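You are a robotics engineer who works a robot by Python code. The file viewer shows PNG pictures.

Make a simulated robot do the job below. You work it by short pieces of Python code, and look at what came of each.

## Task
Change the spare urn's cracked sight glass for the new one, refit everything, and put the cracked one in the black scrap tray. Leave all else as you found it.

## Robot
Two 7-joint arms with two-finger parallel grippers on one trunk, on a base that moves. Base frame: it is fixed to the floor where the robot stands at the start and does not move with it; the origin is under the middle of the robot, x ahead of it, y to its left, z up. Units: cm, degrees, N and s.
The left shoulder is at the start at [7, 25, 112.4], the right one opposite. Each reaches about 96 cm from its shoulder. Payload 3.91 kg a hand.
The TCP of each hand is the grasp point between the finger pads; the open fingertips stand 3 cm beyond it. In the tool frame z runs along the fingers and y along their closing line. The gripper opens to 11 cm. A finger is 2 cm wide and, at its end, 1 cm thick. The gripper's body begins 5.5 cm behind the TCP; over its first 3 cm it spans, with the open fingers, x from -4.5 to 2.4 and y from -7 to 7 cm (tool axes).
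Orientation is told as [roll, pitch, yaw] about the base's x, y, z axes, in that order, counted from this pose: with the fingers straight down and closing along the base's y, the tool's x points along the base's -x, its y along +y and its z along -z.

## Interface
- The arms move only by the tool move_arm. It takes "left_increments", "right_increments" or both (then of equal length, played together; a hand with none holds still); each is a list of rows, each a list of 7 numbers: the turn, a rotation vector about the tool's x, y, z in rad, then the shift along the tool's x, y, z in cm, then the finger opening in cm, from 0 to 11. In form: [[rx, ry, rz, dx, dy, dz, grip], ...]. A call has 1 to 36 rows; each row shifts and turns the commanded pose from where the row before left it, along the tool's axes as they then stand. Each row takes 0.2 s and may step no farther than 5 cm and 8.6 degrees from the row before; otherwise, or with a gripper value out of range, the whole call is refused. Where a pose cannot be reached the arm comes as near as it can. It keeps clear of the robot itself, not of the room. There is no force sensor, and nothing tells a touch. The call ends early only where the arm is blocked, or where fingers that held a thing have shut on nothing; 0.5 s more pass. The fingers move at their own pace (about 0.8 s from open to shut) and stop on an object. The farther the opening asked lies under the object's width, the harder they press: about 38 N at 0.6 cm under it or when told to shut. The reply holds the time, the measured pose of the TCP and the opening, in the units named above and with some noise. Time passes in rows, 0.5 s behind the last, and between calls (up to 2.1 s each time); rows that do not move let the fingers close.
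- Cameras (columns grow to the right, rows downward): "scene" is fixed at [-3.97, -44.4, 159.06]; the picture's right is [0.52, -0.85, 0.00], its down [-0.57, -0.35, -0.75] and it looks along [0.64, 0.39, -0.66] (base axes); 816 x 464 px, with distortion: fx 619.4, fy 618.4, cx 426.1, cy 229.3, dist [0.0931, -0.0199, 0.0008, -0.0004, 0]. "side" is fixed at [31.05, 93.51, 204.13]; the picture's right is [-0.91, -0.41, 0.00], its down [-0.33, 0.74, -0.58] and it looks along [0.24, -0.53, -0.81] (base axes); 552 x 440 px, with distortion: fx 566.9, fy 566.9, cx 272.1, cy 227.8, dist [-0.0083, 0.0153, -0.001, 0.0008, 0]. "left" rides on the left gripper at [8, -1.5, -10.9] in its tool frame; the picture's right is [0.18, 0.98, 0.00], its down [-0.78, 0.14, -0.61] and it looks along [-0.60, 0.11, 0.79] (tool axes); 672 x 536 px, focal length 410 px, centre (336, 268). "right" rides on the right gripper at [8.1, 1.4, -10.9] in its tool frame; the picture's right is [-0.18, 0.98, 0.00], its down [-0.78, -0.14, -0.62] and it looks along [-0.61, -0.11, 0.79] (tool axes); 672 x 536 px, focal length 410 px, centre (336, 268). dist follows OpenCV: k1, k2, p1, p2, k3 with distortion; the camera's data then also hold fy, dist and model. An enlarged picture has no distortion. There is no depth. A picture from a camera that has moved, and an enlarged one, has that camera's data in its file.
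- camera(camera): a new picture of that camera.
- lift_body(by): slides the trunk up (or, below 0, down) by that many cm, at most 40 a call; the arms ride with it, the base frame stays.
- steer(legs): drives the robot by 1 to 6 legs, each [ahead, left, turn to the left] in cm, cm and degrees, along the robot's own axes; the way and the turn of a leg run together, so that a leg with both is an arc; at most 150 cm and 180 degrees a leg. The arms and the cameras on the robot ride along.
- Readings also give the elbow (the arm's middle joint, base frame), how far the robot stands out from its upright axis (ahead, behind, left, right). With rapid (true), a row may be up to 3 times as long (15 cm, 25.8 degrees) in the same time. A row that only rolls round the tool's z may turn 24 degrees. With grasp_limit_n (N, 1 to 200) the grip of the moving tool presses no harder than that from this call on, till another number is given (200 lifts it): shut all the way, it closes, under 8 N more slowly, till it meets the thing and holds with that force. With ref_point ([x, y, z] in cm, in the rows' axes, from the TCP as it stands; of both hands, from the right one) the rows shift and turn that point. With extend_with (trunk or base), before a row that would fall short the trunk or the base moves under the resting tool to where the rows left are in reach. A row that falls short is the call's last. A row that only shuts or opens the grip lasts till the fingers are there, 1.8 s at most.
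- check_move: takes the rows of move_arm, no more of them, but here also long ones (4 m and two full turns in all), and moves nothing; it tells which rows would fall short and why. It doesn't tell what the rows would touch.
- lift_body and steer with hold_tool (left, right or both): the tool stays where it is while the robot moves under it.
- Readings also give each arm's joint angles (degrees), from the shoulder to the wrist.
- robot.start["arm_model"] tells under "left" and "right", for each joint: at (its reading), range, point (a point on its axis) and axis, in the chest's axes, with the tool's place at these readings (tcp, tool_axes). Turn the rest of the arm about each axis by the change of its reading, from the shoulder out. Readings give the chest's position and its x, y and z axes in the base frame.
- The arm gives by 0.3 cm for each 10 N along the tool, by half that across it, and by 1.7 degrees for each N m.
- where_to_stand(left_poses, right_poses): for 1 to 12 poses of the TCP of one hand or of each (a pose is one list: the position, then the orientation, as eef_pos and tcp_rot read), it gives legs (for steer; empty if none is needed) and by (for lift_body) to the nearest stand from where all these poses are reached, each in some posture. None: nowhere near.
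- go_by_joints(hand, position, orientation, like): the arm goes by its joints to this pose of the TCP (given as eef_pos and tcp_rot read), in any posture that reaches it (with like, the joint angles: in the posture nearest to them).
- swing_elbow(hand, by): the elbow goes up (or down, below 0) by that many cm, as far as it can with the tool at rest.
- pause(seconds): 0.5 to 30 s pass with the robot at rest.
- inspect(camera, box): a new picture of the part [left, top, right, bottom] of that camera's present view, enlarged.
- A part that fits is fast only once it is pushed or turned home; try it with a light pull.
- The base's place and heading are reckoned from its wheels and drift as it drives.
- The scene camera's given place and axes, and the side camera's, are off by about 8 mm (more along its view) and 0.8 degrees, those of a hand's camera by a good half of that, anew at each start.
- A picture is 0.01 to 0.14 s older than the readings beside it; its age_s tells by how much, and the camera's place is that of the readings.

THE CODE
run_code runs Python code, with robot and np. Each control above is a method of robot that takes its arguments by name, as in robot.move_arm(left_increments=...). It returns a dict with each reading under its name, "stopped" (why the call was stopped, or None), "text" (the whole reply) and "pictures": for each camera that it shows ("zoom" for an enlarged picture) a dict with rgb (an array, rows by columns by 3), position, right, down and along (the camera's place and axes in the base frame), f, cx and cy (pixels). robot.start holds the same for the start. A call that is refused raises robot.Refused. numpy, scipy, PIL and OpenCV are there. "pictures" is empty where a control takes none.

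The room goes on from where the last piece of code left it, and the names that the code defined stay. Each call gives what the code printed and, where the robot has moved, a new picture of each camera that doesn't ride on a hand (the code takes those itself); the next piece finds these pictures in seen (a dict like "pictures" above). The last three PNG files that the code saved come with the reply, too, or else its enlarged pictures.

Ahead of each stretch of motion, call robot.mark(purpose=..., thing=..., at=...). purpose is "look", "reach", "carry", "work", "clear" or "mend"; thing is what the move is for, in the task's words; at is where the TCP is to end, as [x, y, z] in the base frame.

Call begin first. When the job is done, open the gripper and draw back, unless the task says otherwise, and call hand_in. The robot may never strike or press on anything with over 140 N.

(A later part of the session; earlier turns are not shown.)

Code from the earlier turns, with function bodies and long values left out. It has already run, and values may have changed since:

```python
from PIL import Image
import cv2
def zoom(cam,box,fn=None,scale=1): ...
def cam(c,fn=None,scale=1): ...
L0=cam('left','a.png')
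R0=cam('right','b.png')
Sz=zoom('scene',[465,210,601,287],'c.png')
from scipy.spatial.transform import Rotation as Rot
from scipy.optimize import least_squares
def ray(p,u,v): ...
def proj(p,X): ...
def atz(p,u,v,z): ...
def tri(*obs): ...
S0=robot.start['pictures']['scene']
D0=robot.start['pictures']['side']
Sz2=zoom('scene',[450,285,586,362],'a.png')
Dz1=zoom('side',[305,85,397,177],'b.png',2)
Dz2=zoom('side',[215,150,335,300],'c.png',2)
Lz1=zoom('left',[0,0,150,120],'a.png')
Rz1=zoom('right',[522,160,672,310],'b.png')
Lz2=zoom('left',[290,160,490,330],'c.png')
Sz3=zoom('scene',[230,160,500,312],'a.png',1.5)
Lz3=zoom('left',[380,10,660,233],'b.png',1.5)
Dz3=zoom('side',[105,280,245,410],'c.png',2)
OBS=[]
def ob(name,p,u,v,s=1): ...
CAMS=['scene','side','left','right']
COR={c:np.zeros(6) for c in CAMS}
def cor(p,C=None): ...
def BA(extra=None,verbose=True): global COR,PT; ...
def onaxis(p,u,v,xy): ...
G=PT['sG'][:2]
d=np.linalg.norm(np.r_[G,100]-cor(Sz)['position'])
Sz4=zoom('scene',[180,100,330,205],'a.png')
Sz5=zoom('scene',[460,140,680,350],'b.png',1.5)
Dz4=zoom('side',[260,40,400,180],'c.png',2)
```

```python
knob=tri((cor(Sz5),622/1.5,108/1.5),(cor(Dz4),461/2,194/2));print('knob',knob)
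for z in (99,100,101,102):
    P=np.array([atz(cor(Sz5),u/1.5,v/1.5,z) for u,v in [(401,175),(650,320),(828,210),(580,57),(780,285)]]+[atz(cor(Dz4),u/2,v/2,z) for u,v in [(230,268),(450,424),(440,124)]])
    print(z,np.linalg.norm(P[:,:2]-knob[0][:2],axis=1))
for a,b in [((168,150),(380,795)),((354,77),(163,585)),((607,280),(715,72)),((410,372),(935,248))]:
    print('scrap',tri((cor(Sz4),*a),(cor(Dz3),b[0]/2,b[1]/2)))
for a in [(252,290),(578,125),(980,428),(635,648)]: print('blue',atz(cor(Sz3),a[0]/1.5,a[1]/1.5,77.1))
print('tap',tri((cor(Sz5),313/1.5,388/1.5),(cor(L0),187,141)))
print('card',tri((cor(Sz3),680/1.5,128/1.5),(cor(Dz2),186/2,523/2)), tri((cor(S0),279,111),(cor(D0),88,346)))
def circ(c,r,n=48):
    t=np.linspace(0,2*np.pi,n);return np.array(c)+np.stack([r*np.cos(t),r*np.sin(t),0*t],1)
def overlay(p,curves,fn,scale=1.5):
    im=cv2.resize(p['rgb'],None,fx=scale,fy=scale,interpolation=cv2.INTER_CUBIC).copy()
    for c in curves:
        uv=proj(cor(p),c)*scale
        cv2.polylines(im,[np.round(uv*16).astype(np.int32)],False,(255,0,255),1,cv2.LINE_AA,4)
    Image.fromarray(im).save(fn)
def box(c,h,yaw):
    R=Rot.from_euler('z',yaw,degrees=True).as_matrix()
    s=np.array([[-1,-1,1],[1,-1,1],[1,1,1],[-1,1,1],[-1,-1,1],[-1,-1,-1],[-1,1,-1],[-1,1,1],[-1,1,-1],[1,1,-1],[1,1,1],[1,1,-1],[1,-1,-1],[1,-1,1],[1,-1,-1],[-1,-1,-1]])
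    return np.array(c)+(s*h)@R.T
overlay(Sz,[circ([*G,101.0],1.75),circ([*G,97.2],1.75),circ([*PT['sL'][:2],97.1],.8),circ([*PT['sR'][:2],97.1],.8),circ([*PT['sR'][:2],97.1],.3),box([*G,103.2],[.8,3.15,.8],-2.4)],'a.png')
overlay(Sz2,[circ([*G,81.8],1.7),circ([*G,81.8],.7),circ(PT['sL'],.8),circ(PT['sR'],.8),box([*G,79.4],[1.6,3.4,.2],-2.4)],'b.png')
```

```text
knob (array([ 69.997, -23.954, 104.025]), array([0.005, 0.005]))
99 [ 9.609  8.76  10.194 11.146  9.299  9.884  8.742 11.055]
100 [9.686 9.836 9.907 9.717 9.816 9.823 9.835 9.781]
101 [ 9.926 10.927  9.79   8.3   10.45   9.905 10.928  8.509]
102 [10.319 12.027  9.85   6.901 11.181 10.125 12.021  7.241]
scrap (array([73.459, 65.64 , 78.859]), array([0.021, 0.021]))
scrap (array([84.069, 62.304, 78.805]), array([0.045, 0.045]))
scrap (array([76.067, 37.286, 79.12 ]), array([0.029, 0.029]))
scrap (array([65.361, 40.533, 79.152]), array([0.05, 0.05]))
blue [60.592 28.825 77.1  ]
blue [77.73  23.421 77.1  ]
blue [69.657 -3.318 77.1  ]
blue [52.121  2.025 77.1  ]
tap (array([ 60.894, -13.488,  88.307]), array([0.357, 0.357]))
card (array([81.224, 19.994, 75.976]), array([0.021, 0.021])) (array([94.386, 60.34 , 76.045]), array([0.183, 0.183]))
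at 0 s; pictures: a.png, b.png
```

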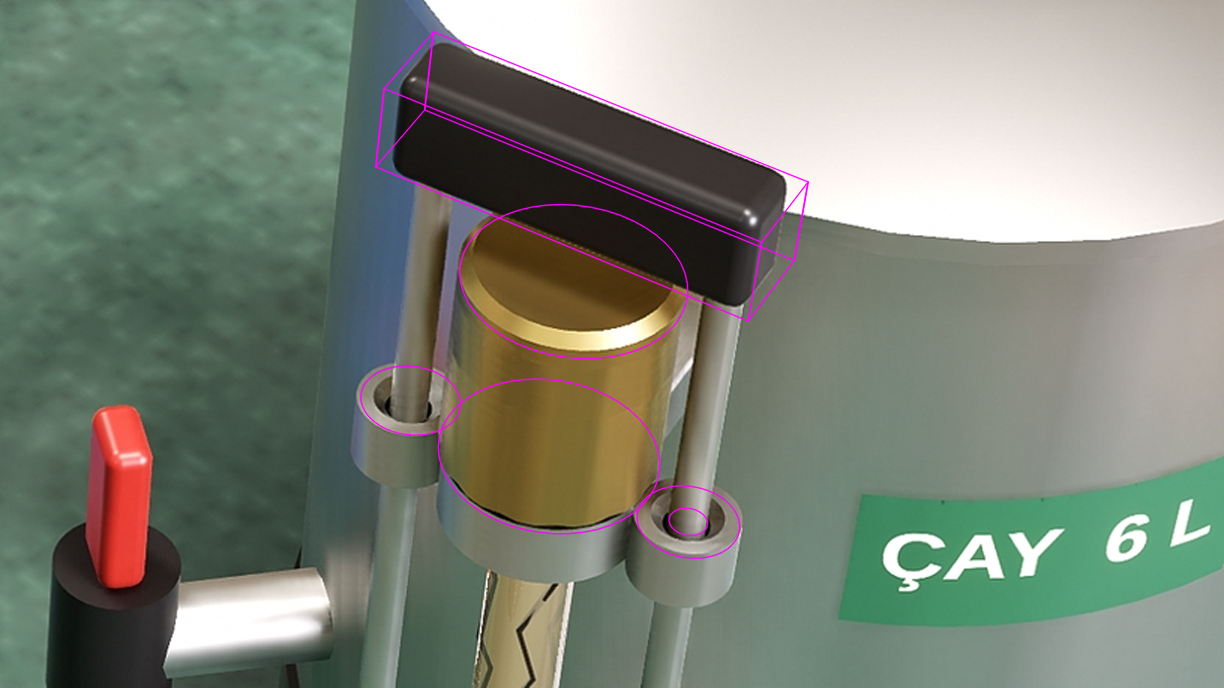

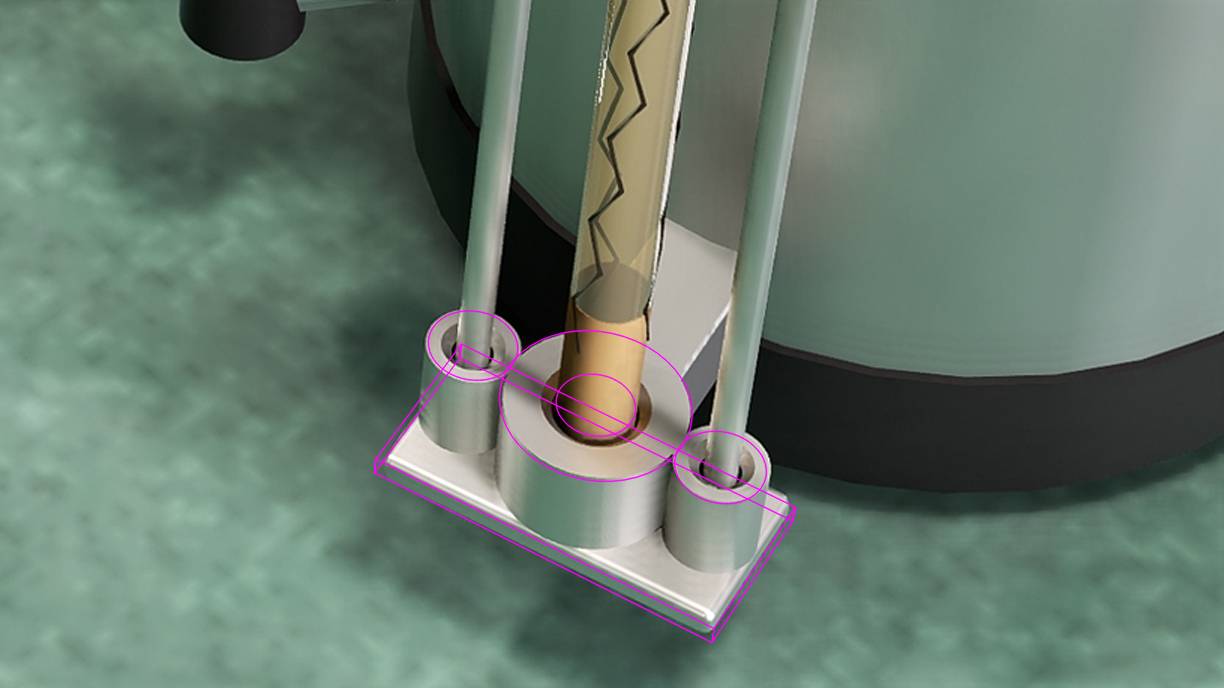

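```python
for i in range(3):
    r=robot.camera(camera='left'); print({k:v for k,v in r.items() if k not in('pictures',)}, r['pictures']['left']['position'],r['pictures']['left']['along'])
print(Lz1['position'],Lz2['position'],Lz3['position'])
R00=np.diag([-1.,1,-1])
def Rz(a): return Rot.from_euler('z',a,degrees=True).as_matrix()
def Ry(a): return Rot.from_euler('y',a,degrees=True).as_matrix()
def Rx(a): return Rot.from_euler('x',a,degrees=True).as_matrix()
def rpy2R(r): return Rot.from_euler('xyz',r,degrees=True).as_matrix()@R00
def R2rpy(R): return Rot.from_matrix(R@R00).as_euler('xyz',degrees=True)
def ori(yaw,lean=0): return Rz(yaw)@Ry(lean)@R00   # lean>0: hand leans to heading yaw, camera on the upper side
AM=robot.start['arm_model']
def fk(h,q):
    m=AM[h];R=np.eye(3);t=np.zeros(3);pts=[]
    for i in range(7):
        p=np.array(m['point'][i]);a=np.array(m['axis'][i]);a=a/np.linalg.norm(a)
        pts.append(R@p+t)
        Ri=Rot.from_rotvec(a*np.radians(q[i]-m['at'][i])).as_matrix()
        t=t+R@(p-Ri@p);R=R@Ri
    return R@np.array(m['tcp'])+t,R@np.array(m['tool_axes']).T,np.array(pts)
CH=np.array(robot.start['chest position']);CA=np.array(robot.start['chest axes']).T
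def ik(h,p,R,q0,lift=0):
    pc=CA.T@(np.array(p)-CH-[0,0,lift]);Rc=CA.T@R;rg=np.array(AM[h]['range'])
    def f(q):
        a,B,_=fk(h,q);return np.r_[a-pc,30*Rot.from_matrix(B@Rc.T).as_rotvec(),0.003*(q-q0)]
    s=least_squares(f,np.clip(q0,rg[:,0]+.01,rg[:,1]-.01),bounds=(rg[:,0],rg[:,1]))
    return s.x,np.linalg.norm(s.fun[:6]),CA@fk(h,s.x)[2][3]+CH+[0,0,lift]
for lift in (14,):
    q=np.array(AM['right']['at'])
    for p,R in [((52,-36,112),ori(-60,40)),((56.1,-25,104),ori(-92,65)),((56.1,-25,124),ori(-92,65)),((46,-46,112),ori(-92,65))]:
        q,e,el=ik('right',p,R,q,lift);print('R',p,q.round(),round(e,2),el.round())
    q=np.array(AM['left']['at'])
    for p,R in [((56.1,-23.6,101),ori(45)),((66,12,79),ori(45)),((55,-22,101),ori(110,55)),((55,-22,121),ori(110,55)),((62,20,110),ori(90,10)),((72,41,79),ori(72,-35)),((66.5,2.8,98),ori(45)),((56.1,-23.6,122),ori(45))]:
        q,e,el=ik('left',p,R,q,lift);print('L',p,q.round(),round(e,2),el.round())
```

```text
{'stopped': None, 'text': 'taken', 'taken': ''} [ 48.16  -4.69 116.53] [ 0.604  0.111 -0.789]
{'stopped': None, 'text': 'taken', 'taken': ''} [ 48.16  -4.69 116.53] [ 0.604  0.111 -0.789]
{'stopped': None, 'text': 'taken', 'taken': ''} [ 48.16  -4.69 116.53] [ 0.604  0.111 -0.789]
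[ 48.16  -4.69 116.53] [ 48.16  -4.69 116.53] [ 48.16  -4.69 116.53]
R (52, -36, 112) [ 51.  58. -35.  94. -66. 111. -81.] 0.0 [ 25. -58. 114.]
R (56.1, -25, 104) [ 30.  51. -27.  98. -63.  73. -67.] 0.0 [ 22. -55. 105.]
R (56.1, -25, 124) [ 51.  53. -26. 102. -58.  80. -46.] 0.0 [ 28. -56. 112.]
R (46, -46, 112) [ 34.  90. -44.  96. -25.  79. -95.] 0.0 [  9. -65. 126.]
L (56.1, -23.6, 101) [  80.  -17.  -86.   58. -102.   91.  -61.] 0.0 [ 44.  11. 120.]
L (66, 12, 79) [  66.   20.  -92.   66. -107.   71.  -86.] 0.0 [ 42.  37. 111.]
L (55, -22, 101) [  42.   -0.  -56.   94. -139.   61.   -4.] 0.0 [35. 23. 97.]
L (55, -22, 121) [  60.   -6.  -47.   97. -131.   78.    5.] 0.0 [ 42.  19. 107.]
L (62, 20, 110) [  62.   33.  -44.   95. -107.  112.  -41.] 0.0 [ 38.  46. 111.]
L (72, 41, 79) [  57.   31.  -77.   57. -147.   79.  -72.] 0.0 [ 37.  44. 107.]
L (66.5, 2.8, 98) [  67.   12.  -66.   73. -118.  100.  -81.] 0.0 [ 44.  31. 111.]
L (56.1, -23.6, 122) [  89.  -23.  -59.   53. -111.  114.  -64.] 0.0 [ 43.   8. 127.]
at 0 s; pictures: none, as the robot has not moved
```

```python
for lift in (0,10):
    print(lift)
    q=np.array(AM['right']['at'])
    for p,R in [((52,-36,108),ori(-60,45)),((56.1,-25,104),ori(-92,70)),((56.1,-25,124),ori(-92,70)),((50,-45,107),ori(-92,70))]:
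        q,e,el=ik('right',p,R,q,lift);print('R',p,q.round(),round(e,2),el.round())
    q=np.array(AM['left']['at'])
    for p,R in [((56.1,-23.6,109),ori(20)),((56.1,-23.6,101),ori(20)),((66,12,79),ori(20)),((55,-22,101),ori(110,55)),((55,-22,121),ori(110,55)),((62,20,105),ori(90,10)),((72,41,79),ori(72,-35)),((66.5,2.8,98),ori(90,30)),((56.1,-23.6,122),ori(90,30))]:
        q,e,el=ik('left',p,R,q,lift);print('L',p,q.round(),round(e,2),el.round())
from scipy.interpolate import PchipInterpolator
CMD={h:[np.array(robot.start[h+'_eef_pos'],float),ori(0),11.] for h in('left','right')}
def plan(h,wps,v=4.0,w=7.0,blend=3.0,n=None,start=None):
    """wps: (pos,R,grip[,vmax]); straight legs with rounded corners and eased ends -> list of poses"""
    s=start or CMD[h];P=[np.array(s[0],float)];Rs=[s[1]];Gs=[s[2]];T=[0.]
    for wp in wps:
        p=np.array(wp[0],float) if wp[0] is not None else P[-1];R=wp[1] if wp[1] is not None else Rs[-1];g=wp[2] if wp[2] is not None else Gs[-1]
        vv=wp[3] if len(wp)>3 else v
        a=np.degrees(Rot.from_matrix(Rs[-1].T@R).magnitude())
        T.append(T[-1]+max(np.linalg.norm(p-P[-1])/vv,a/w,.3));P.append(p);Rs.append(R);Gs.append(g)
    P=np.array(P);T=np.array(T)
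    from scipy.spatial.transform import Slerp
    sl=Slerp(T,Rot.from_matrix(np.array(Rs)))
    b=min(blend,T[-1]*.6);tot=T[-1]+b;N=n or max(1,int(np.ceil(tot-1e-6)));out=[]
    for k in range(1,N+1):
        ts=np.clip(tot*k/N-np.linspace(0,b,21),0,T[-1])
        out.append([np.array([np.interp(ts,T,P[:,i]).mean() for i in range(3)]),sl(ts).mean().as_matrix(),float(np.interp(ts,T,Gs).mean())])
    return out
def torows(h,poses,start=None):
    p,R,_=start or CMD[h];rows=[]
    for q,S,g in poses:
        rows.append([*map(float,Rot.from_matrix(R.T@S).as_rotvec()),*map(float,R.T@(q-p)),float(np.clip(round(g,3),0,11))]);p,R=q,S
    return rows
LOG=[]
def run(left=None,right=None,**kw):
    global last
    d={h:x for h,x in(('left',left),('right',right)) if x};n=max(len(x) for x in d.values())
    d={h:x+[x[-1]]*(n-len(x)) for h,x in d.items()}
    for i in range(0,n,36):
        last=robot.move_arm(**{h+'_increments':torows(h,x[i:i+36]) for h,x in d.items()},**kw)
        for h,x in d.items(): CMD[h]=list(x[i:i+36][-1])
        if last['stopped']: print('STOPPED',last['text']);break
    LOG.append(({h:list(c) for h,c in CMD.items()},last));report(last);return last
def report(r):
    print('t',r['time'],'chest',r['chest position'],'base',r['robot x, y, heading'])
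    for h in('left','right'):
        p=np.array(r[h+'_eef_pos']);R=rpy2R(r[h+'_tcp_rot'])
        print(' ',h,p,'err',p-CMD[h][0],'rot err',np.degrees(Rot.from_matrix(R@CMD[h][1].T).as_rotvec()).round(2),'grip',r[h+'_gripper_width'],np.round(r[h+'_joint angles']))
RG=ori(-91.8,70)
pG=np.array([*G,103.35])-1.3*RG[:,2]
pre=pG-6.5*RG[:,2]
pl=plan('right',[(pre,RG,4.5)])
print(len(pl),pG,pre);print(robot.check_move(right_increments=torows('right',pl))['text'])
```

```text
0
R (52, -36, 108) [ 64.  58. -38.  90. -54. 115. -74.] 0.0 [ 28. -58. 104.]
R (56.1, -25, 104) [ 46.  58. -32. 102. -51.  71. -58.] 0.0 [ 24. -58.  98.]
R (56.1, -25, 124) [ 71.  53. -33.  96. -49.  80. -38.] 0.0 [ 31. -56. 106.]
R (50, -45, 107) [ 46.  83. -40.  91. -26.  85. -81.] 0.0 [ 13. -64. 109.]
L (56.1, -23.6, 109) [100. -19. -76.  52. -89. 104. -87.] 0.0 [ 44.  10. 119.]
L (56.1, -23.6, 101) [ 93. -18. -81.  57. -92.  99. -85.] 0.0 [ 45.  11. 115.]
L (66, 12, 79) [  76.   25.  -90.   79. -101.   82. -106.] 0.0 [ 43.  40. 103.]
L (55, -22, 101) [  54.   -4.  -51.   98. -134.   73.    3.] 0.0 [40. 21. 90.]
L (55, -22, 121) [  75.  -11.  -40.   91. -124.   86.    9.] 0.0 [ 45.  16. 104.]
L (62, 20, 105) [ 74.  33. -48.  93. -97. 115. -37.] 0.0 [ 40.  46. 104.]
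L (72, 41, 79) [  68.   39.  -81.   73. -138.   91.  -72.] 0.0 [ 37.  49. 101.]
L (66.5, 2.8, 98) [ 69.  20. -53.  82. -97.  91. -36.] 0.0 [ 43.  37. 100.]
L (56.1, -23.6, 122) [ 96. -13. -52.  62. -95.  96. -14.] 0.0 [ 45.  15. 118.]
10
R (52, -36, 108) [ 51.  58. -35.  92. -62. 110. -82.] 0.0 [ 25. -58. 110.]
R (56.1, -25, 104) [ 32.  52. -27.  99. -57.  72. -66.] 0.0 [ 22. -56. 102.]
R (56.1, -25, 124) [ 54.  53. -26. 101. -53.  78. -45.] 0.0 [ 28. -56. 109.]
R (50, -45, 107) [ 14.  63.   0.  89. -47.  93. -76.] 0.0 [ 13. -61. 105.]
L (56.1, -23.6, 109) [ 91. -17. -81.  58. -94.  98. -85.] 0.0 [ 45.  11. 123.]
L (56.1, -23.6, 101) [ 84. -17. -86.  58. -98.  92. -85.] 0.0 [ 45.  12. 119.]
L (66, 12, 79) [  69.   22.  -93.   71. -105.   73. -109.] 0.0 [ 42.  38. 109.]
L (55, -22, 101) [  42.   -3.  -51.   96. -139.   67.   -5.] 0.0 [35. 21. 94.]
L (55, -22, 121) [  61.  -10.  -42.   96. -132.   84.    4.] 0.0 [ 42.  17. 105.]
L (62, 20, 105) [  58.   31.  -40.   95. -111.  114.  -42.] 0.0 [ 38.  44. 105.]
L (72, 41, 79) [  57.   34.  -72.   63. -149.   84.  -74.] 0.0 [ 36.  46. 104.]
L (66.5, 2.8, 98) [  56.   16.  -45.   81. -110.   91.  -43.] 0.0 [ 40.  35. 102.]
L (56.1, -23.6, 122) [  79.  -14.  -47.   72. -111.   99.  -15.] 0.0 [ 45.  14. 117.]
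19 [ 56.077 -24.814 103.795] [ 55.885 -30.919 106.018]
every row is in reach
at 0 s; pictures: scene, side
```

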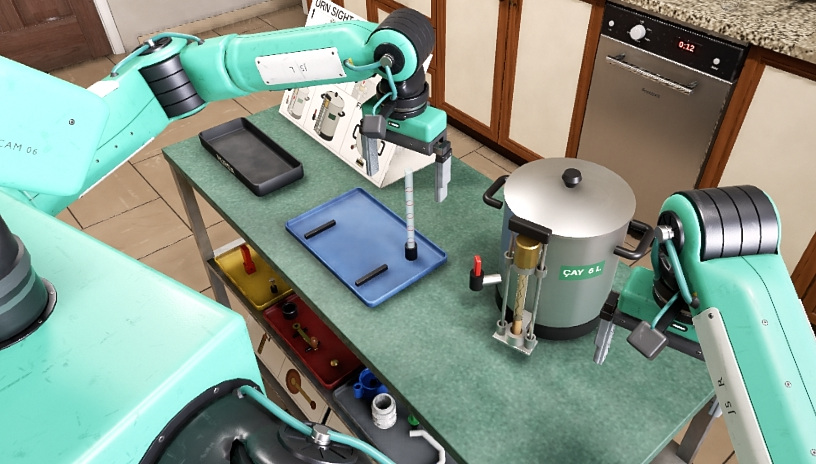

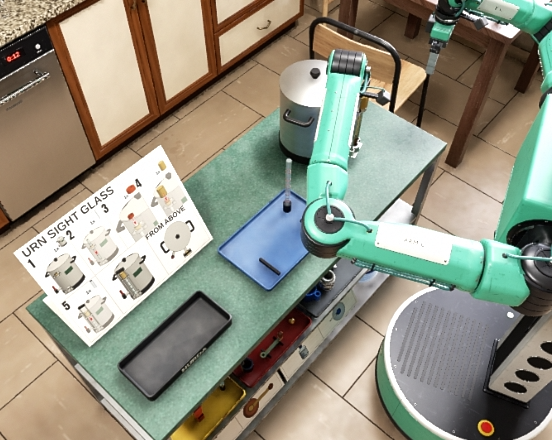

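```python
def cam(c,fn=None,scale=1):
    p=robot.camera(camera=c)['pictures'][c];p['cam']=c
    if fn: Image.fromarray(cv2.resize(p['rgb'],None,fx=scale,fy=scale,interpolation=cv2.INTER_CUBIC)).save(fn)
    return p
def zoom(c,box,fn=None,scale=1):
    p=robot.inspect(camera=c,box=[int(round(b)) for b in box])['pictures']['zoom'];p['cam']=c
    if fn: Image.fromarray(cv2.resize(p['rgb'],None,fx=scale,fy=scale,interpolation=cv2.INTER_CUBIC)).save(fn)
    return p
def look(c,X,size,fn=None,scale=1):
    p=cam(c);q=cor(p);u,v=proj(q,X)[0];H,W=p['rgb'].shape[:2]
    hh=min(max(size*p['f']/((np.array(X)-q['position'])@q['along']),H/6),H);ww=hh*W/H
    u=np.clip(u,ww/2,W-ww/2);v=np.clip(v,hh/2,H-hh/2)
    return zoom(c,[u-ww/2,v-hh/2,u+ww/2,v+hh/2],fn,scale)
robot.mark(purpose='reach',thing='guard of the sight glass',at=pG.tolist())
run(right=pl)
R1=cam('right','a.png');R1z=look('right',[*G,101.5],10,'b.png',1.5)
overlay(R1z,[circ([*G,101.0],1.75),circ([*G,97.2],1.75),circ([*PT['sR'][:2],97.1],.8),box([*G,103.2],[.75,3.05,.8],-1.8)],'b.png')
S1=look('scene',[56,-27,103],14,'c.png',1.5)
```

```text
t 5.0 chest [0.45, -0.11, 112.33] base [-0.04, -0.32, -0.0]
  left [ 56.28  -3.31 105.52] err [-0.03 -0.02  0.01] rot err [ 0.2 -0.  -0.1] grip 10.99 [  93.   12.  -75.   89.  -88.  106. -102.]
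  right [ 55.84 -30.95 106.22] err [-0.045 -0.031  0.202] rot err [ 0.1   0.13 -0.02] grip 4.45 [ 55.  68. -44.  99. -38.  72. -67.]
at 5 s; pictures: scene, side, a.png, b.png, c.png
```

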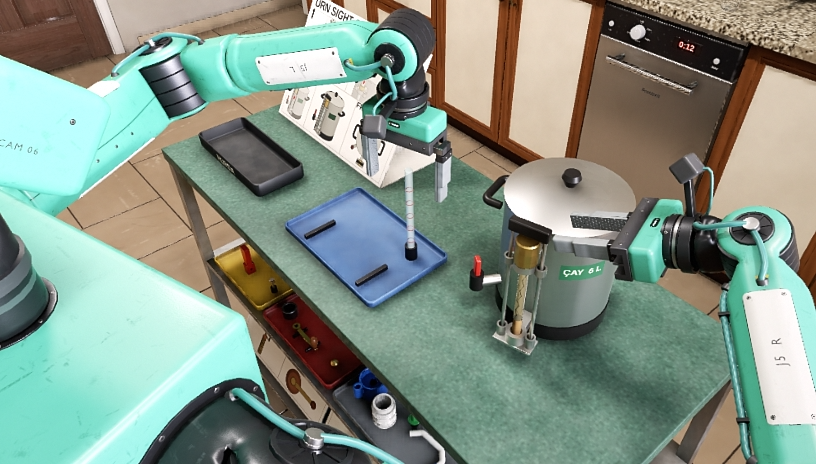

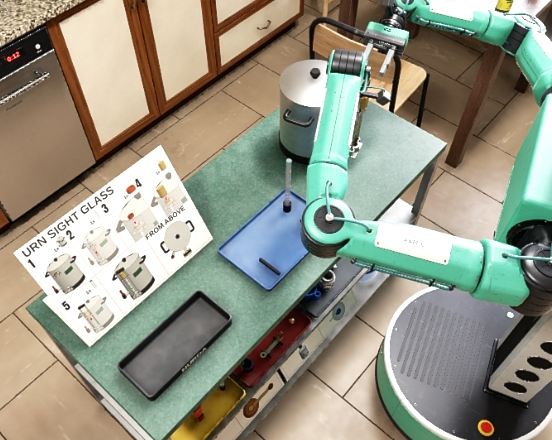

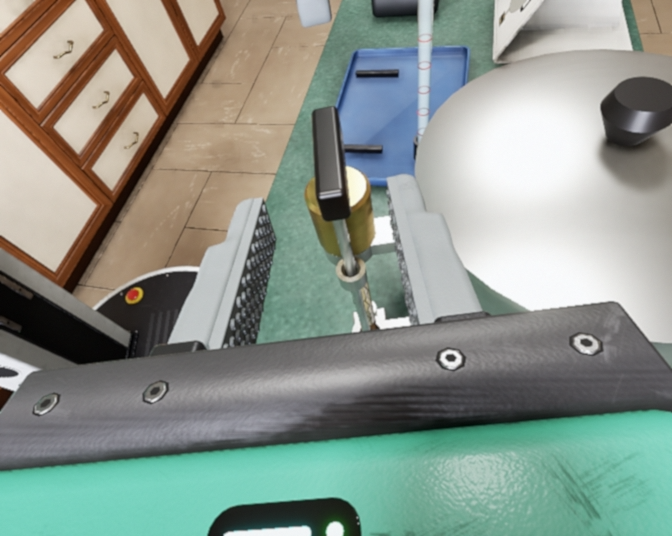

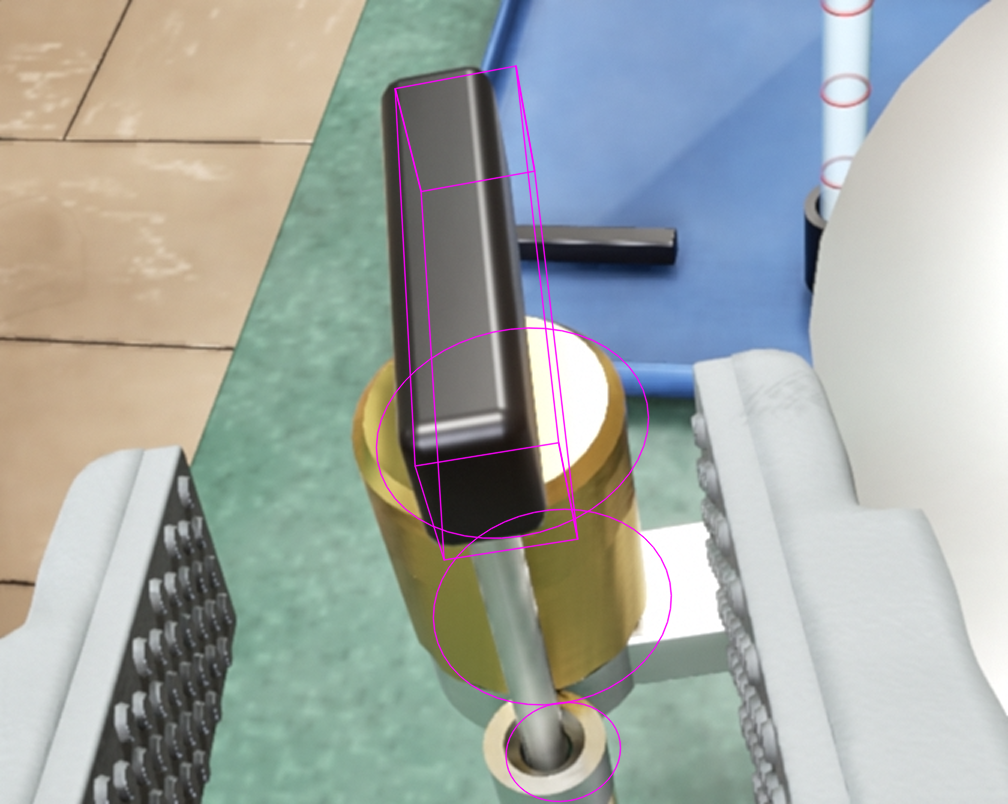

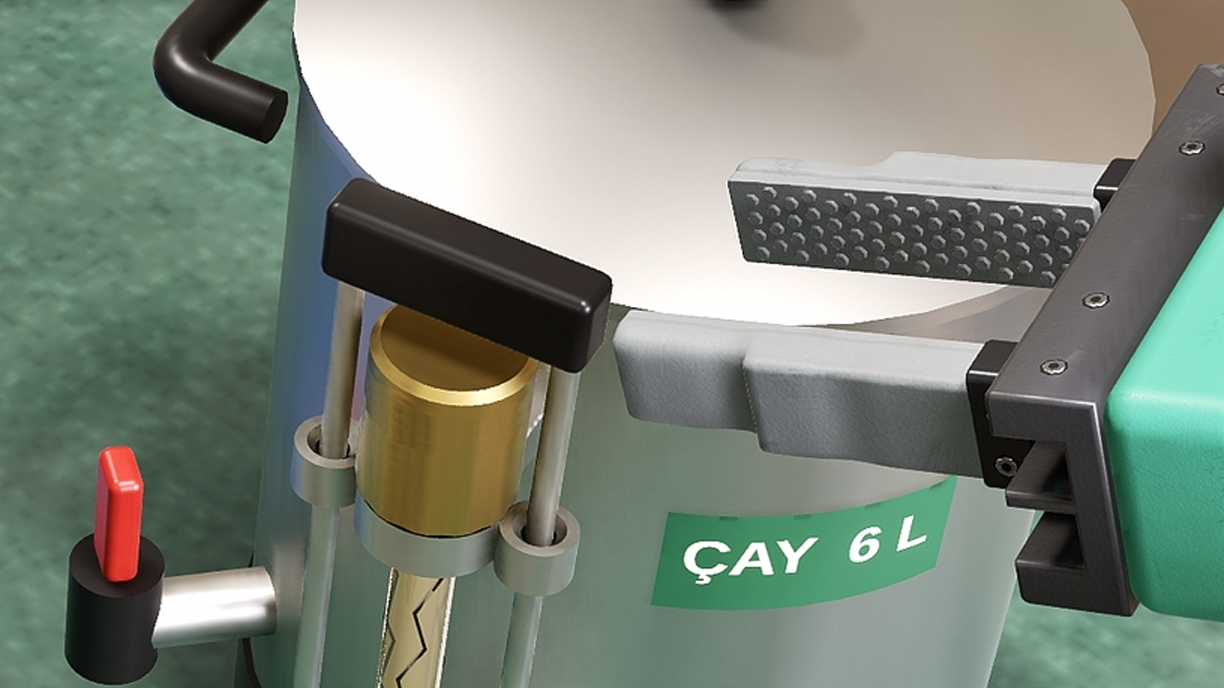

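```python
Lf1=zoom('left',[110,150,250,262],'a.png');Lf2=zoom('left',[420,200,560,312],'b.png')
Sf=look('scene',[56.3,-3.3,104],13,'c.png',1.5)
```

```text
at 5 s; pictures: a.png, b.png, c.png
```

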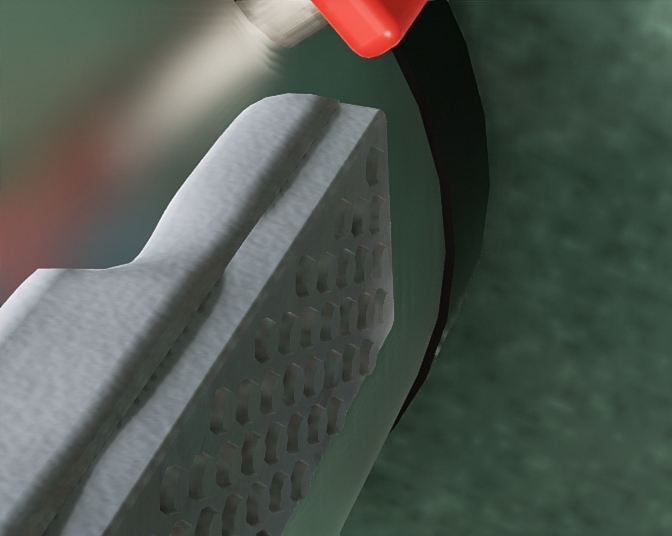

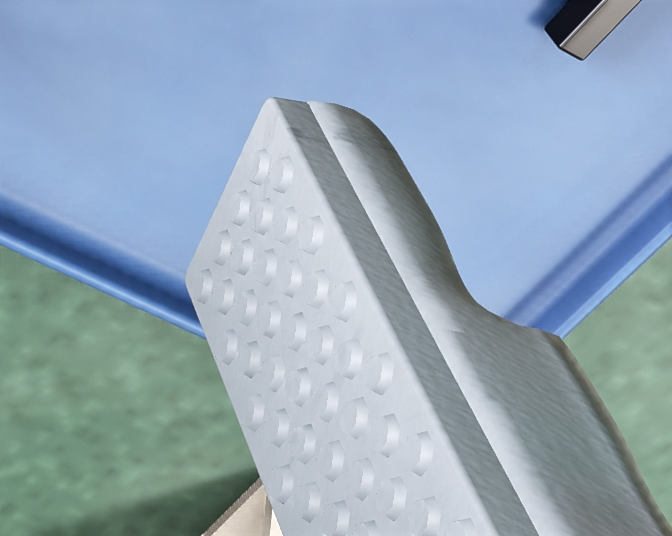

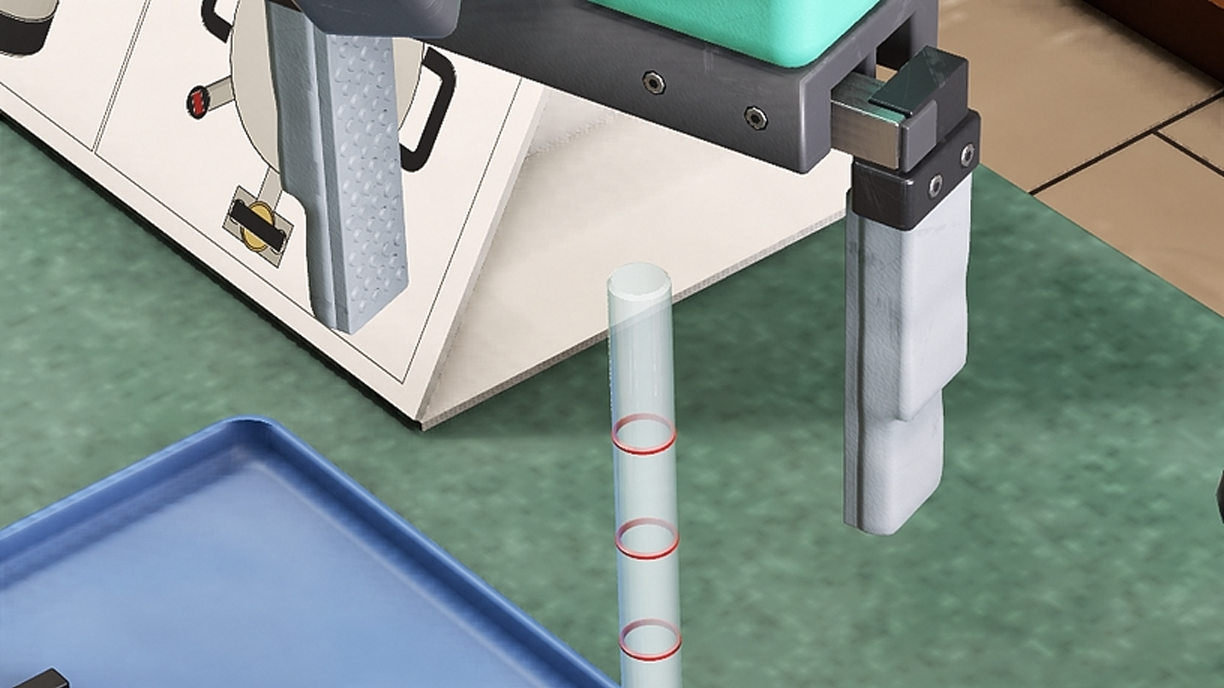

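```python
def Am(p):
    A=np.stack([p['right'],p['down'],p['along']],1);U,_,Vt=np.linalg.svd(A);return U@Vt
def tp(r,h): return np.array(r[h+'_eef_pos']),rpy2R(r[h+'_tcp_rot'])
MS={'left':[],'right':[]}
def addmount(p,r):
    t,R=tp(r,p['cam']);MS[p['cam']].append((R.T@(p['position']-t),R.T@Am(p)))
for p,r in((L0,robot.start),(Lf1,last),(R0,robot.start),(R1,last)):
    addmount(p,r);m=MS[p['cam']][-1];print(p['cam'],p['position'],m[0],m[1].T.ravel())
def toolpose(p):
    m=MS[p['cam']];t=np.mean([a for a,b in m],0);M=Rot.from_matrix([b for a,b in m]).mean().as_matrix()
    R=Am(p)@M.T;return p['position']-R@t,R
ob('eR',Sz,458,346);ob('eR',R1z,545.5,746,1.5)
ob('r4',R1z,846,91,1.5);ob('r5',R1z,845,172,1.5);ob('A2',R1z,676,235,1.5)
ob('knob',R1,643,94);ob('knob',Sz5,622,108,1.5);ob('knob',Dz4,461,194,2)
ob('card',Sf,423,429,1.5);ob('card',Dz2,186,523,2)
FP={} # name:(hand picture, sx, sy, width)
def fob(name,hp,sx,sy,w,*obs):
    FP[name]=(hp,sx,sy,w)
    for o in obs: FOBS.append((name,o[0],o[1]/o[3],o[2]/o[3]))
FOBS=[]
fob('a',R1,1,-1,4.45,(R1z,180,446,1.5),(S1,629,309,1.5));fob('b',R1,-1,-1,4.45,(R1z,238,624,1.5))
fob('c',R1,1,1,4.45,(R1z,693,363,1.5),(S1,727,181,1.5));fob('d',R1,-1,1,4.45,(S1,743,260,1.5))
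fob('e',Lf1,1,-1,10.99,(Lf1,385,109,1));fob('f',Lf1,-1,-1,10.99,(Lf1,394,320,1))
fob('g',Lf1,1,1,10.99,(Lf2,269,95,1),(Sf,352,336,1.5));fob('h',Lf1,-1,1,10.99,(Lf2,185,278,1),(Sf,409,285,1.5))
FG=np.array([1.,0.,3.])
def BA(verbose=True):
    global COR,PT,FG
    names=sorted({o[0] for o in OBS})
    X0=[tri(*[(cor(p),u,v) for n,p,u,v in OBS if n==m])[0] for m in names]
    TP={n:toolpose(f[0]) for n,f in FP.items()}
    def unpack(x): return {c:x[6*i:6*i+6] for i,c in enumerate(CAMS)},x[24:27],dict(zip(names,x[27:].reshape(-1,3)))
    def res(x):
        C,F,P=unpack(x);r=[]
        for n,p,u,v in OBS:
            q=cor(p,C);d=np.linalg.norm(P[n]-q['position'])
            r+=list((proj(q,P[n])[0]-[u,v])*d/p['f']/0.04)
        for n,p,u,v in FOBS:
            hp,sx,sy,w=FP[n];t,R=TP[n];X=t+R@[sx*F[0],sy*(w/2+F[1]),F[2]]
            q=cor(p,C);d=np.linalg.norm(X-q['position'])
            r+=list((proj(q,X)[0]-[u,v])*d/p['f']/(0.04 if p['cam']=='scene' else .02))
        for c in CAMS:
            s=np.array([.5,.5,.9,.5,.5,.5]) if c in('scene','side') else np.array([.28,.28,.4,.28,.28,.28])
            r+=list(C[c]/s)
        r+=list((F-[1,0,3])/[.1,.1,.05])
        r+=[(P['A1'][2]-P[k][2])/.03 for k in('A2','B1','B2')]+[(P['sL'][2]-P['sR'][2])/.02,(P['pFL'][2]-P['pFR'][2])/.02]+list((P['eR']-P['sR'])[:2]/.02)
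        return np.array(r)
    s=least_squares(res,np.r_[np.concatenate([COR[c] for c in CAMS]),FG,np.ravel(X0)],loss='soft_l1',f_scale=2)
    COR,FG,PT=unpack(s.x)
    if verbose:
        for c in CAMS: print(c,COR[c])
        r=res(s.x);print('FG',FG,r[2*len(OBS):2*len(OBS)+2*len(FOBS)].round(1))
        for m in names: print(m,PT[m],[(o[1]['cam'],round(float(np.hypot(*r[2*i:2*i+2])*.04),2)) for i,o in enumerate(OBS) if o[0]==m])
BA()
G=PT['sG'][:2]
print('cap top',onaxis(Sz,381,180,G),'bar',onaxis(Sz,396,89,G))
zb=onaxis(Sz,396,89,G)[0][2]
print([atz(cor(R1z),u/1.5,v/1.5,zb) for u,v in[(396,85),(472,73),(420,428),(502,415)]])
overlay(R1z,[circ([*G,zb-3],1.75),circ([*G,zb-6.8],1.75),circ(PT['eR'],.85),box([*G,zb-.8],[.7,3.05,.8],-1.8)],'b.png')
print(toolpose(R1),CMD['right'])
```

```text
left [ 48.16  -4.69 116.53] [  8.128  -1.376 -11.039] [ 0.181  0.984  0.002 -0.778  0.144 -0.612 -0.602  0.109  0.791]
left [ 48.14  -4.73 116.55] [  8.138  -1.396 -11.035] [ 0.181  0.984  0.001 -0.777  0.143 -0.613 -0.603  0.11   0.79 ]
right [ 34.06 -43.11 115.27] [  7.969   1.4   -10.826] [-0.178  0.984  0.    -0.774 -0.14  -0.617 -0.607 -0.11   0.787]
right [ 56.98 -38.46 117.31] [  7.888   1.352 -10.8  ] [-0.177  0.984 -0.    -0.775 -0.14  -0.616 -0.607 -0.109  0.787]
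scene [ 0.135  0.547 -0.61  -0.048 -0.5    0.186]
side [ 0.109 -0.003  0.213 -0.193  0.157  0.175]
left [-0.026 -0.175 -0.216 -0.276  0.039 -0.205]
right [ 0.264 -0.048  0.157 -0.181  0.285 -0.125]
FG [0.973 0.089 3.004] [ 0.4  0.4  0.2 -0.1 -0.3 -0.7 -0.1  0.6  0.3 -1.2  1.  -0.2  0.6 -1.6 -0.1 -0.4  0.1  0.6 -0.2  0.5 -0.3  0.8  0.   0.6]
A1 [54.669  7.286 77.284] [('scene', 0.06), ('left', 0.04)]
A2 [61.195  5.195 77.287] [('scene', 0.03), ('left', 0.01), ('right', 0.04)]
B1 [59.785 23.427 77.297] [('scene', 0.03), ('left', 0.04), ('side', 0.06)]
B2 [66.294 21.381 77.272] [('scene', 0.03), ('left', 0.02), ('side', 0.07)]
card [80.902 20.172 76.12 ] [('scene', 0.03), ('side', 0.03)]
eR [ 55.919 -25.914  97.116] [('scene', 0.01), ('right', 0.02)]
knob [ 69.94  -23.785 103.97 ] [('right', 0.02), ('scene', 0.03), ('side', 0.01)]
ntop [66.31   2.942 96.756] [('scene', 0.01), ('side', 0.01), ('left', 0.01)]
pFL [ 54.588 -20.154  79.707] [('scene', 0.04), ('side', 0.01), ('left', 0.06), ('right', 0.03)]
pFR [ 54.375 -26.716  79.71 ] [('scene', 0.07), ('side', 0.05), ('right', 0.03)]
r1 [66.289  2.93  92.623] [('scene', 0.01), ('side', 0.02), ('left', 0.02)]
r2 [66.295  2.933 89.601] [('scene', 0.01), ('side', 0.0), ('left', 0.02)]
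r3 [66.294  2.933 86.605] [('scene', 0.0), ('side', 0.01), ('left', 0.01)]
r4 [66.291  2.931 83.57 ] [('scene', 0.01), ('side', 0.0), ('left', 0.02), ('right', 0.02)]
r5 [66.301  2.957 80.569] [('scene', 0.01), ('side', 0.03), ('left', 0.02), ('right', 0.0)]
sG [ 56.019 -23.433  81.908] [('scene', 0.04), ('left', 0.01), ('right', 0.03)]
sL [ 56.12  -20.97   81.873] [('scene', 0.03), ('left', 0.05), ('right', 0.02), ('side', 0.04)]
sR [ 55.912 -25.91   81.876] [('scene', 0.06), ('left', 0.06)]
cap top (array([ 56.025, -23.448, 101.182]), np.float64(0.016063778327485935)) bar (array([ 56.043, -23.501, 103.987]), np.float64(0.07237451353512568))
[array([ 55.634, -20.446, 103.987]), array([ 56.576, -20.512, 103.987]), array([ 55.517, -26.068, 103.987]), array([ 56.388, -26.099, 103.987])]
(array([ 55.821, -30.944, 106.181]), array([[ 0.013,  0.999,  0.029],
       [ 0.34 , -0.032,  0.94 ],
       [ 0.94 , -0.002, -0.34 ]])) [array([ 55.885, -30.919, 106.018]), array([[ 0.011,  1.   ,  0.03 ],
       [ 0.342, -0.031,  0.939],
       [ 0.94 , -0.   , -0.342]]), 4.5]
at 5 s; pictures: b.png
```

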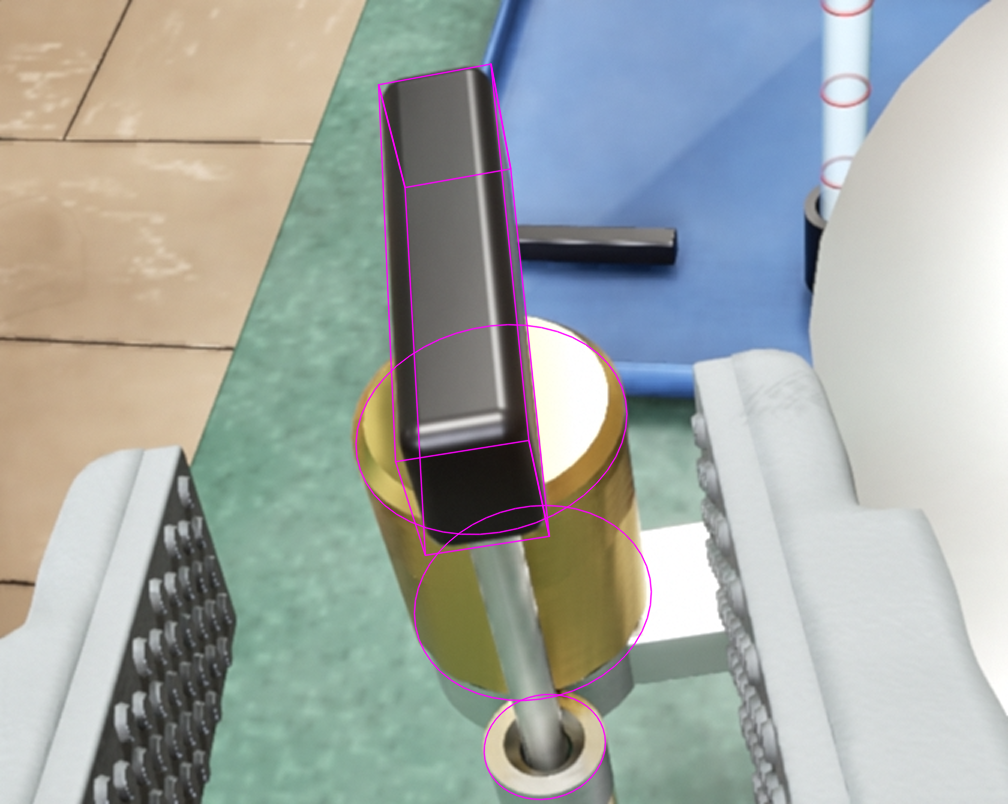

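```python
G=np.array([56.02,-23.44])
CMD['right'][0]=CMD['right'][0]+[-.06,-.03,.17]
pG=np.array([*G,103.25])-1.3*RG[:,2]
run(right=plan('right',[(pG,RG,3.2,2.0)],blend=2))
def grip(h,g,lim=None):
    kw={'grasp_limit_n':lim} if lim else {}
    return run(**{h:[[CMD[h][0],CMD[h][1],g]]},**kw)
grip('right',0,28)
R2=cam('right');R2z=zoom('right',[220,130,460,380],'a.png')
robot.mark(purpose='work',thing='guard of the sight glass',at=(pG+[0,0,20]).tolist())
run(right=plan('right',[(pG+[0,0,3],None,0,.8)],blend=1.5))
Sa=zoom('scene',[450,285,586,362],'b.png');R3z=zoom('right',[220,130,460,380],'c.png')
```

```text
t 6.6 chest [0.36, -0.07, 112.34] base [-0.04, -0.32, -0.0]
  left [ 56.28  -3.32 105.52] err [-0.03 -0.03  0.01] rot err [ 0.2 -0.  -0.1] grip 10.99 [  93.   12.  -75.   89.  -88.  106. -102.]
  right [ 55.88 -24.62 103.88] err [-0.102  0.041  0.185] rot err [0.11 0.17 0.17] grip 3.27 [ 56.  64. -48. 103. -42.  64. -64.]
t 8.1 chest [0.36, -0.07, 112.34] base [-0.04, -0.32, -0.0]
  left [ 56.29  -3.31 105.51] err [-0.02 -0.02  0.  ] rot err [ 0.2 -0.  -0.1] grip 10.99 [  93.   12.  -75.   89.  -88.  106. -102.]
  right [ 55.89 -24.61 103.87] err [-0.092  0.051  0.175] rot err [-0.1  0.   0.2] grip 1.35 [ 56.  64. -48. 103. -43.  64. -64.]
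t 9.6 chest [0.37, -0.07, 112.34] base [-0.04, -0.32, -0.0]
  left [ 56.3   -3.31 105.51] err [-0.01 -0.02  0.  ] rot err [ 0.2 -0.  -0.1] grip 10.99 [  93.   12.  -75.   89.  -88.  106. -102.]
  right [ 56.09 -24.61 106.66] err [ 0.108  0.051 -0.035] rot err [-0.09  0.21  0.16] grip 1.35 [ 59.  63. -48. 103. -42.  65. -60.]
at 10 s; pictures: scene, side, a.png, b.png, c.png
```

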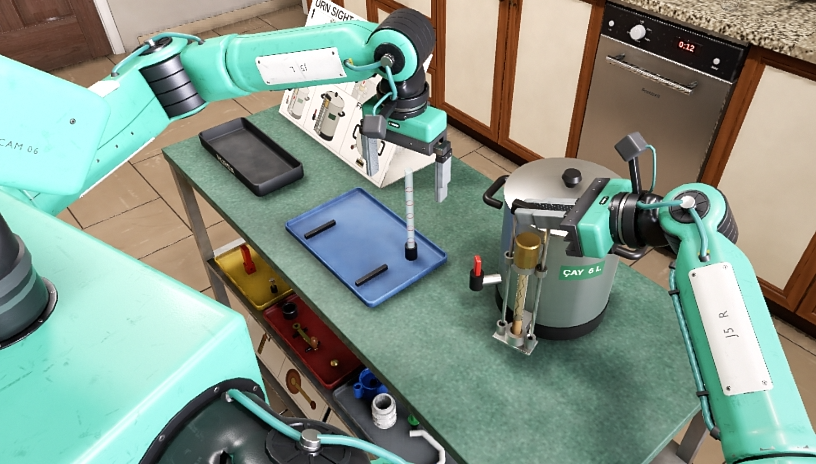

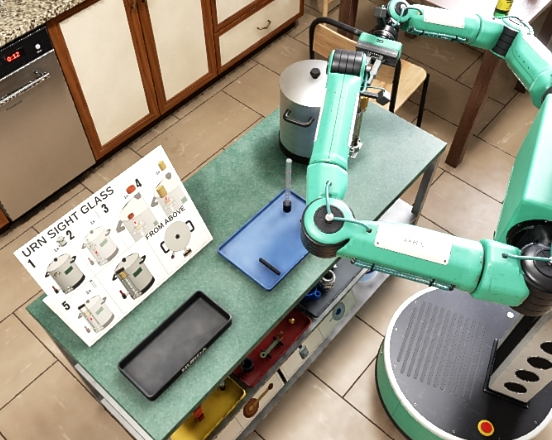

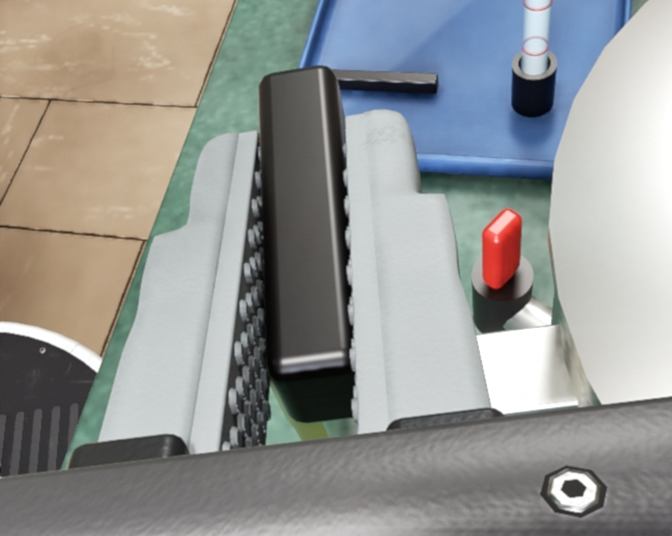

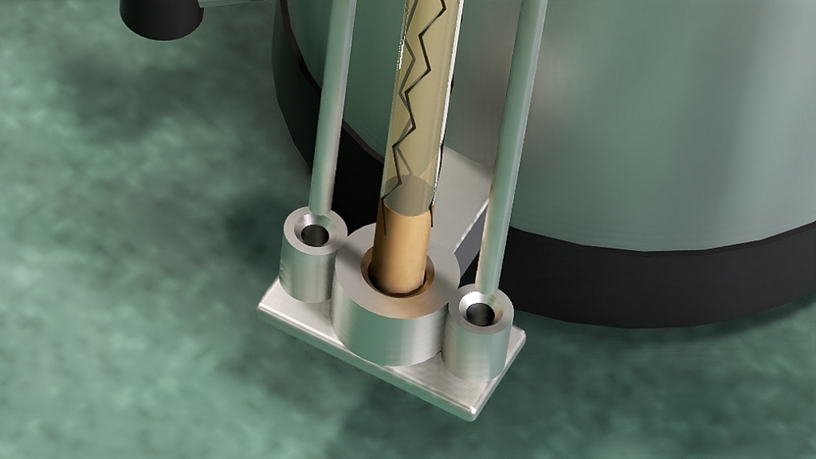

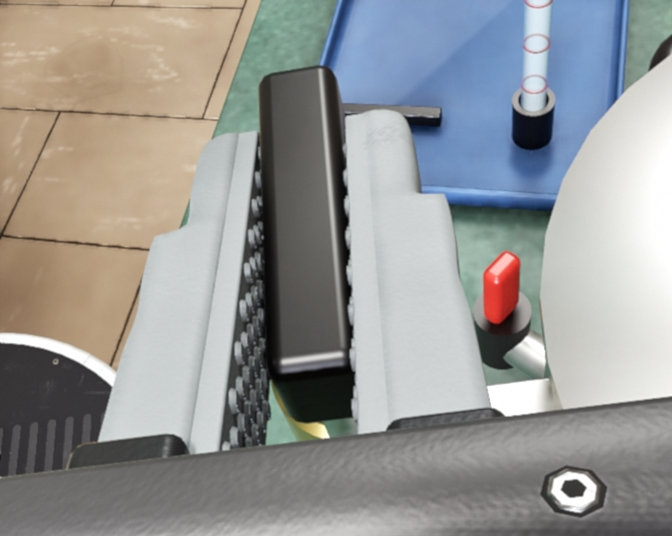

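```python
def vcam(h,t,R):
    m=MS[h];tt=np.mean([a for a,b in m],0);M=Rot.from_matrix([b for a,b in m]).mean().as_matrix();A=R@M
    return dict(position=np.array(t)+R@tt,right=A[:,0],down=A[:,1],along=A[:,2],f=409.8,cx=336.,cy=268.,cam=h)
park=np.array([46.5,-43,106.])
print(proj(cor(vcam('right',park,RG)),[[*G,z] for z in(104,100,97,82)]))
run(right=plan('right',[(pG+[-.08,0,19],None,0,2.5)],blend=2))
Gref=look('scene',[*G,99],8,'a.png');Gref_r=last
robot.mark(purpose='carry',thing='guard of the sight glass',at=park.tolist())
run(right=plan('right',[(pG+[-5.5,0,21],None,0,2.5),([47,-33,118],None,0),(park,None,0)],blend=2))
RC=ori(20)
robot.mark(purpose='reach',thing='brass cap of the sight glass',at=[*G.tolist(),101.6])
run(left=plan('left',[([56.2,-14,107.5],ori(10),7),([*G,107],RC,5.5)]))
L1=cam('left');L1z=look('left',[*G,100.5],9)
overlay(L1z,[circ([*G,101],1.75),circ([*G,97.2],1.75),circ(PT['eR'],.85),circ([*PT['sL'][:2],97.1],.85)],'b.png')
R4=cam('right','c.png')
```

```text
[[462.679 -21.032]
 [456.907  44.017]
 [453.415  83.363]
 [442.098 210.894]]
t 11.8 chest [0.39, -0.08, 112.36] base [-0.04, -0.32, -0.0]
  left [ 56.29  -3.33 105.51] err [-0.02 -0.04  0.  ] rot err [ 0.2 -0.  -0.1] grip 10.99 [  93.   12.  -75.   89.  -88.  106. -102.]
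  right [ 55.91 -24.5  122.65] err [ 0.008  0.161 -0.045] rot err [-0.09  0.17  0.27] grip 1.35 [ 77.  59. -45.  98. -42.  74. -44.]
t 14.7 chest [0.46, -0.28, 112.27] base [-0.04, -0.32, -0.0]
  left [ 56.3   -3.31 105.5 ] err [-0.01 -0.02 -0.01] rot err [ 0.2 -0.  -0.1] grip 10.99 [  93.   12.  -75.   89.  -88.  106. -102.]
  right [ 46.5  -42.78 105.97] err [ 0.    0.22 -0.03] rot err [-0.1   0.11  0.08] grip 1.35 [ 46.  90. -45. 100. -20.  79. -86.]
t 17.4 chest [0.48, -0.42, 112.34] base [-0.04, -0.32, -0.0]
  left [ 55.84 -23.48 107.14] err [-0.18 -0.04  0.14] rot err [-0.16  0.15 -0.3 ] grip 5.63 [101. -17. -82.  57. -84. 100. -85.]
  right [ 46.49 -42.77 105.98] err [-0.01  0.23 -0.02] rot err [0.   0.1  0.08] grip 1.35 [ 46.  90. -45. 101. -20.  79. -85.]
at 17 s; pictures: scene, side, a.png, b.png, c.png
```

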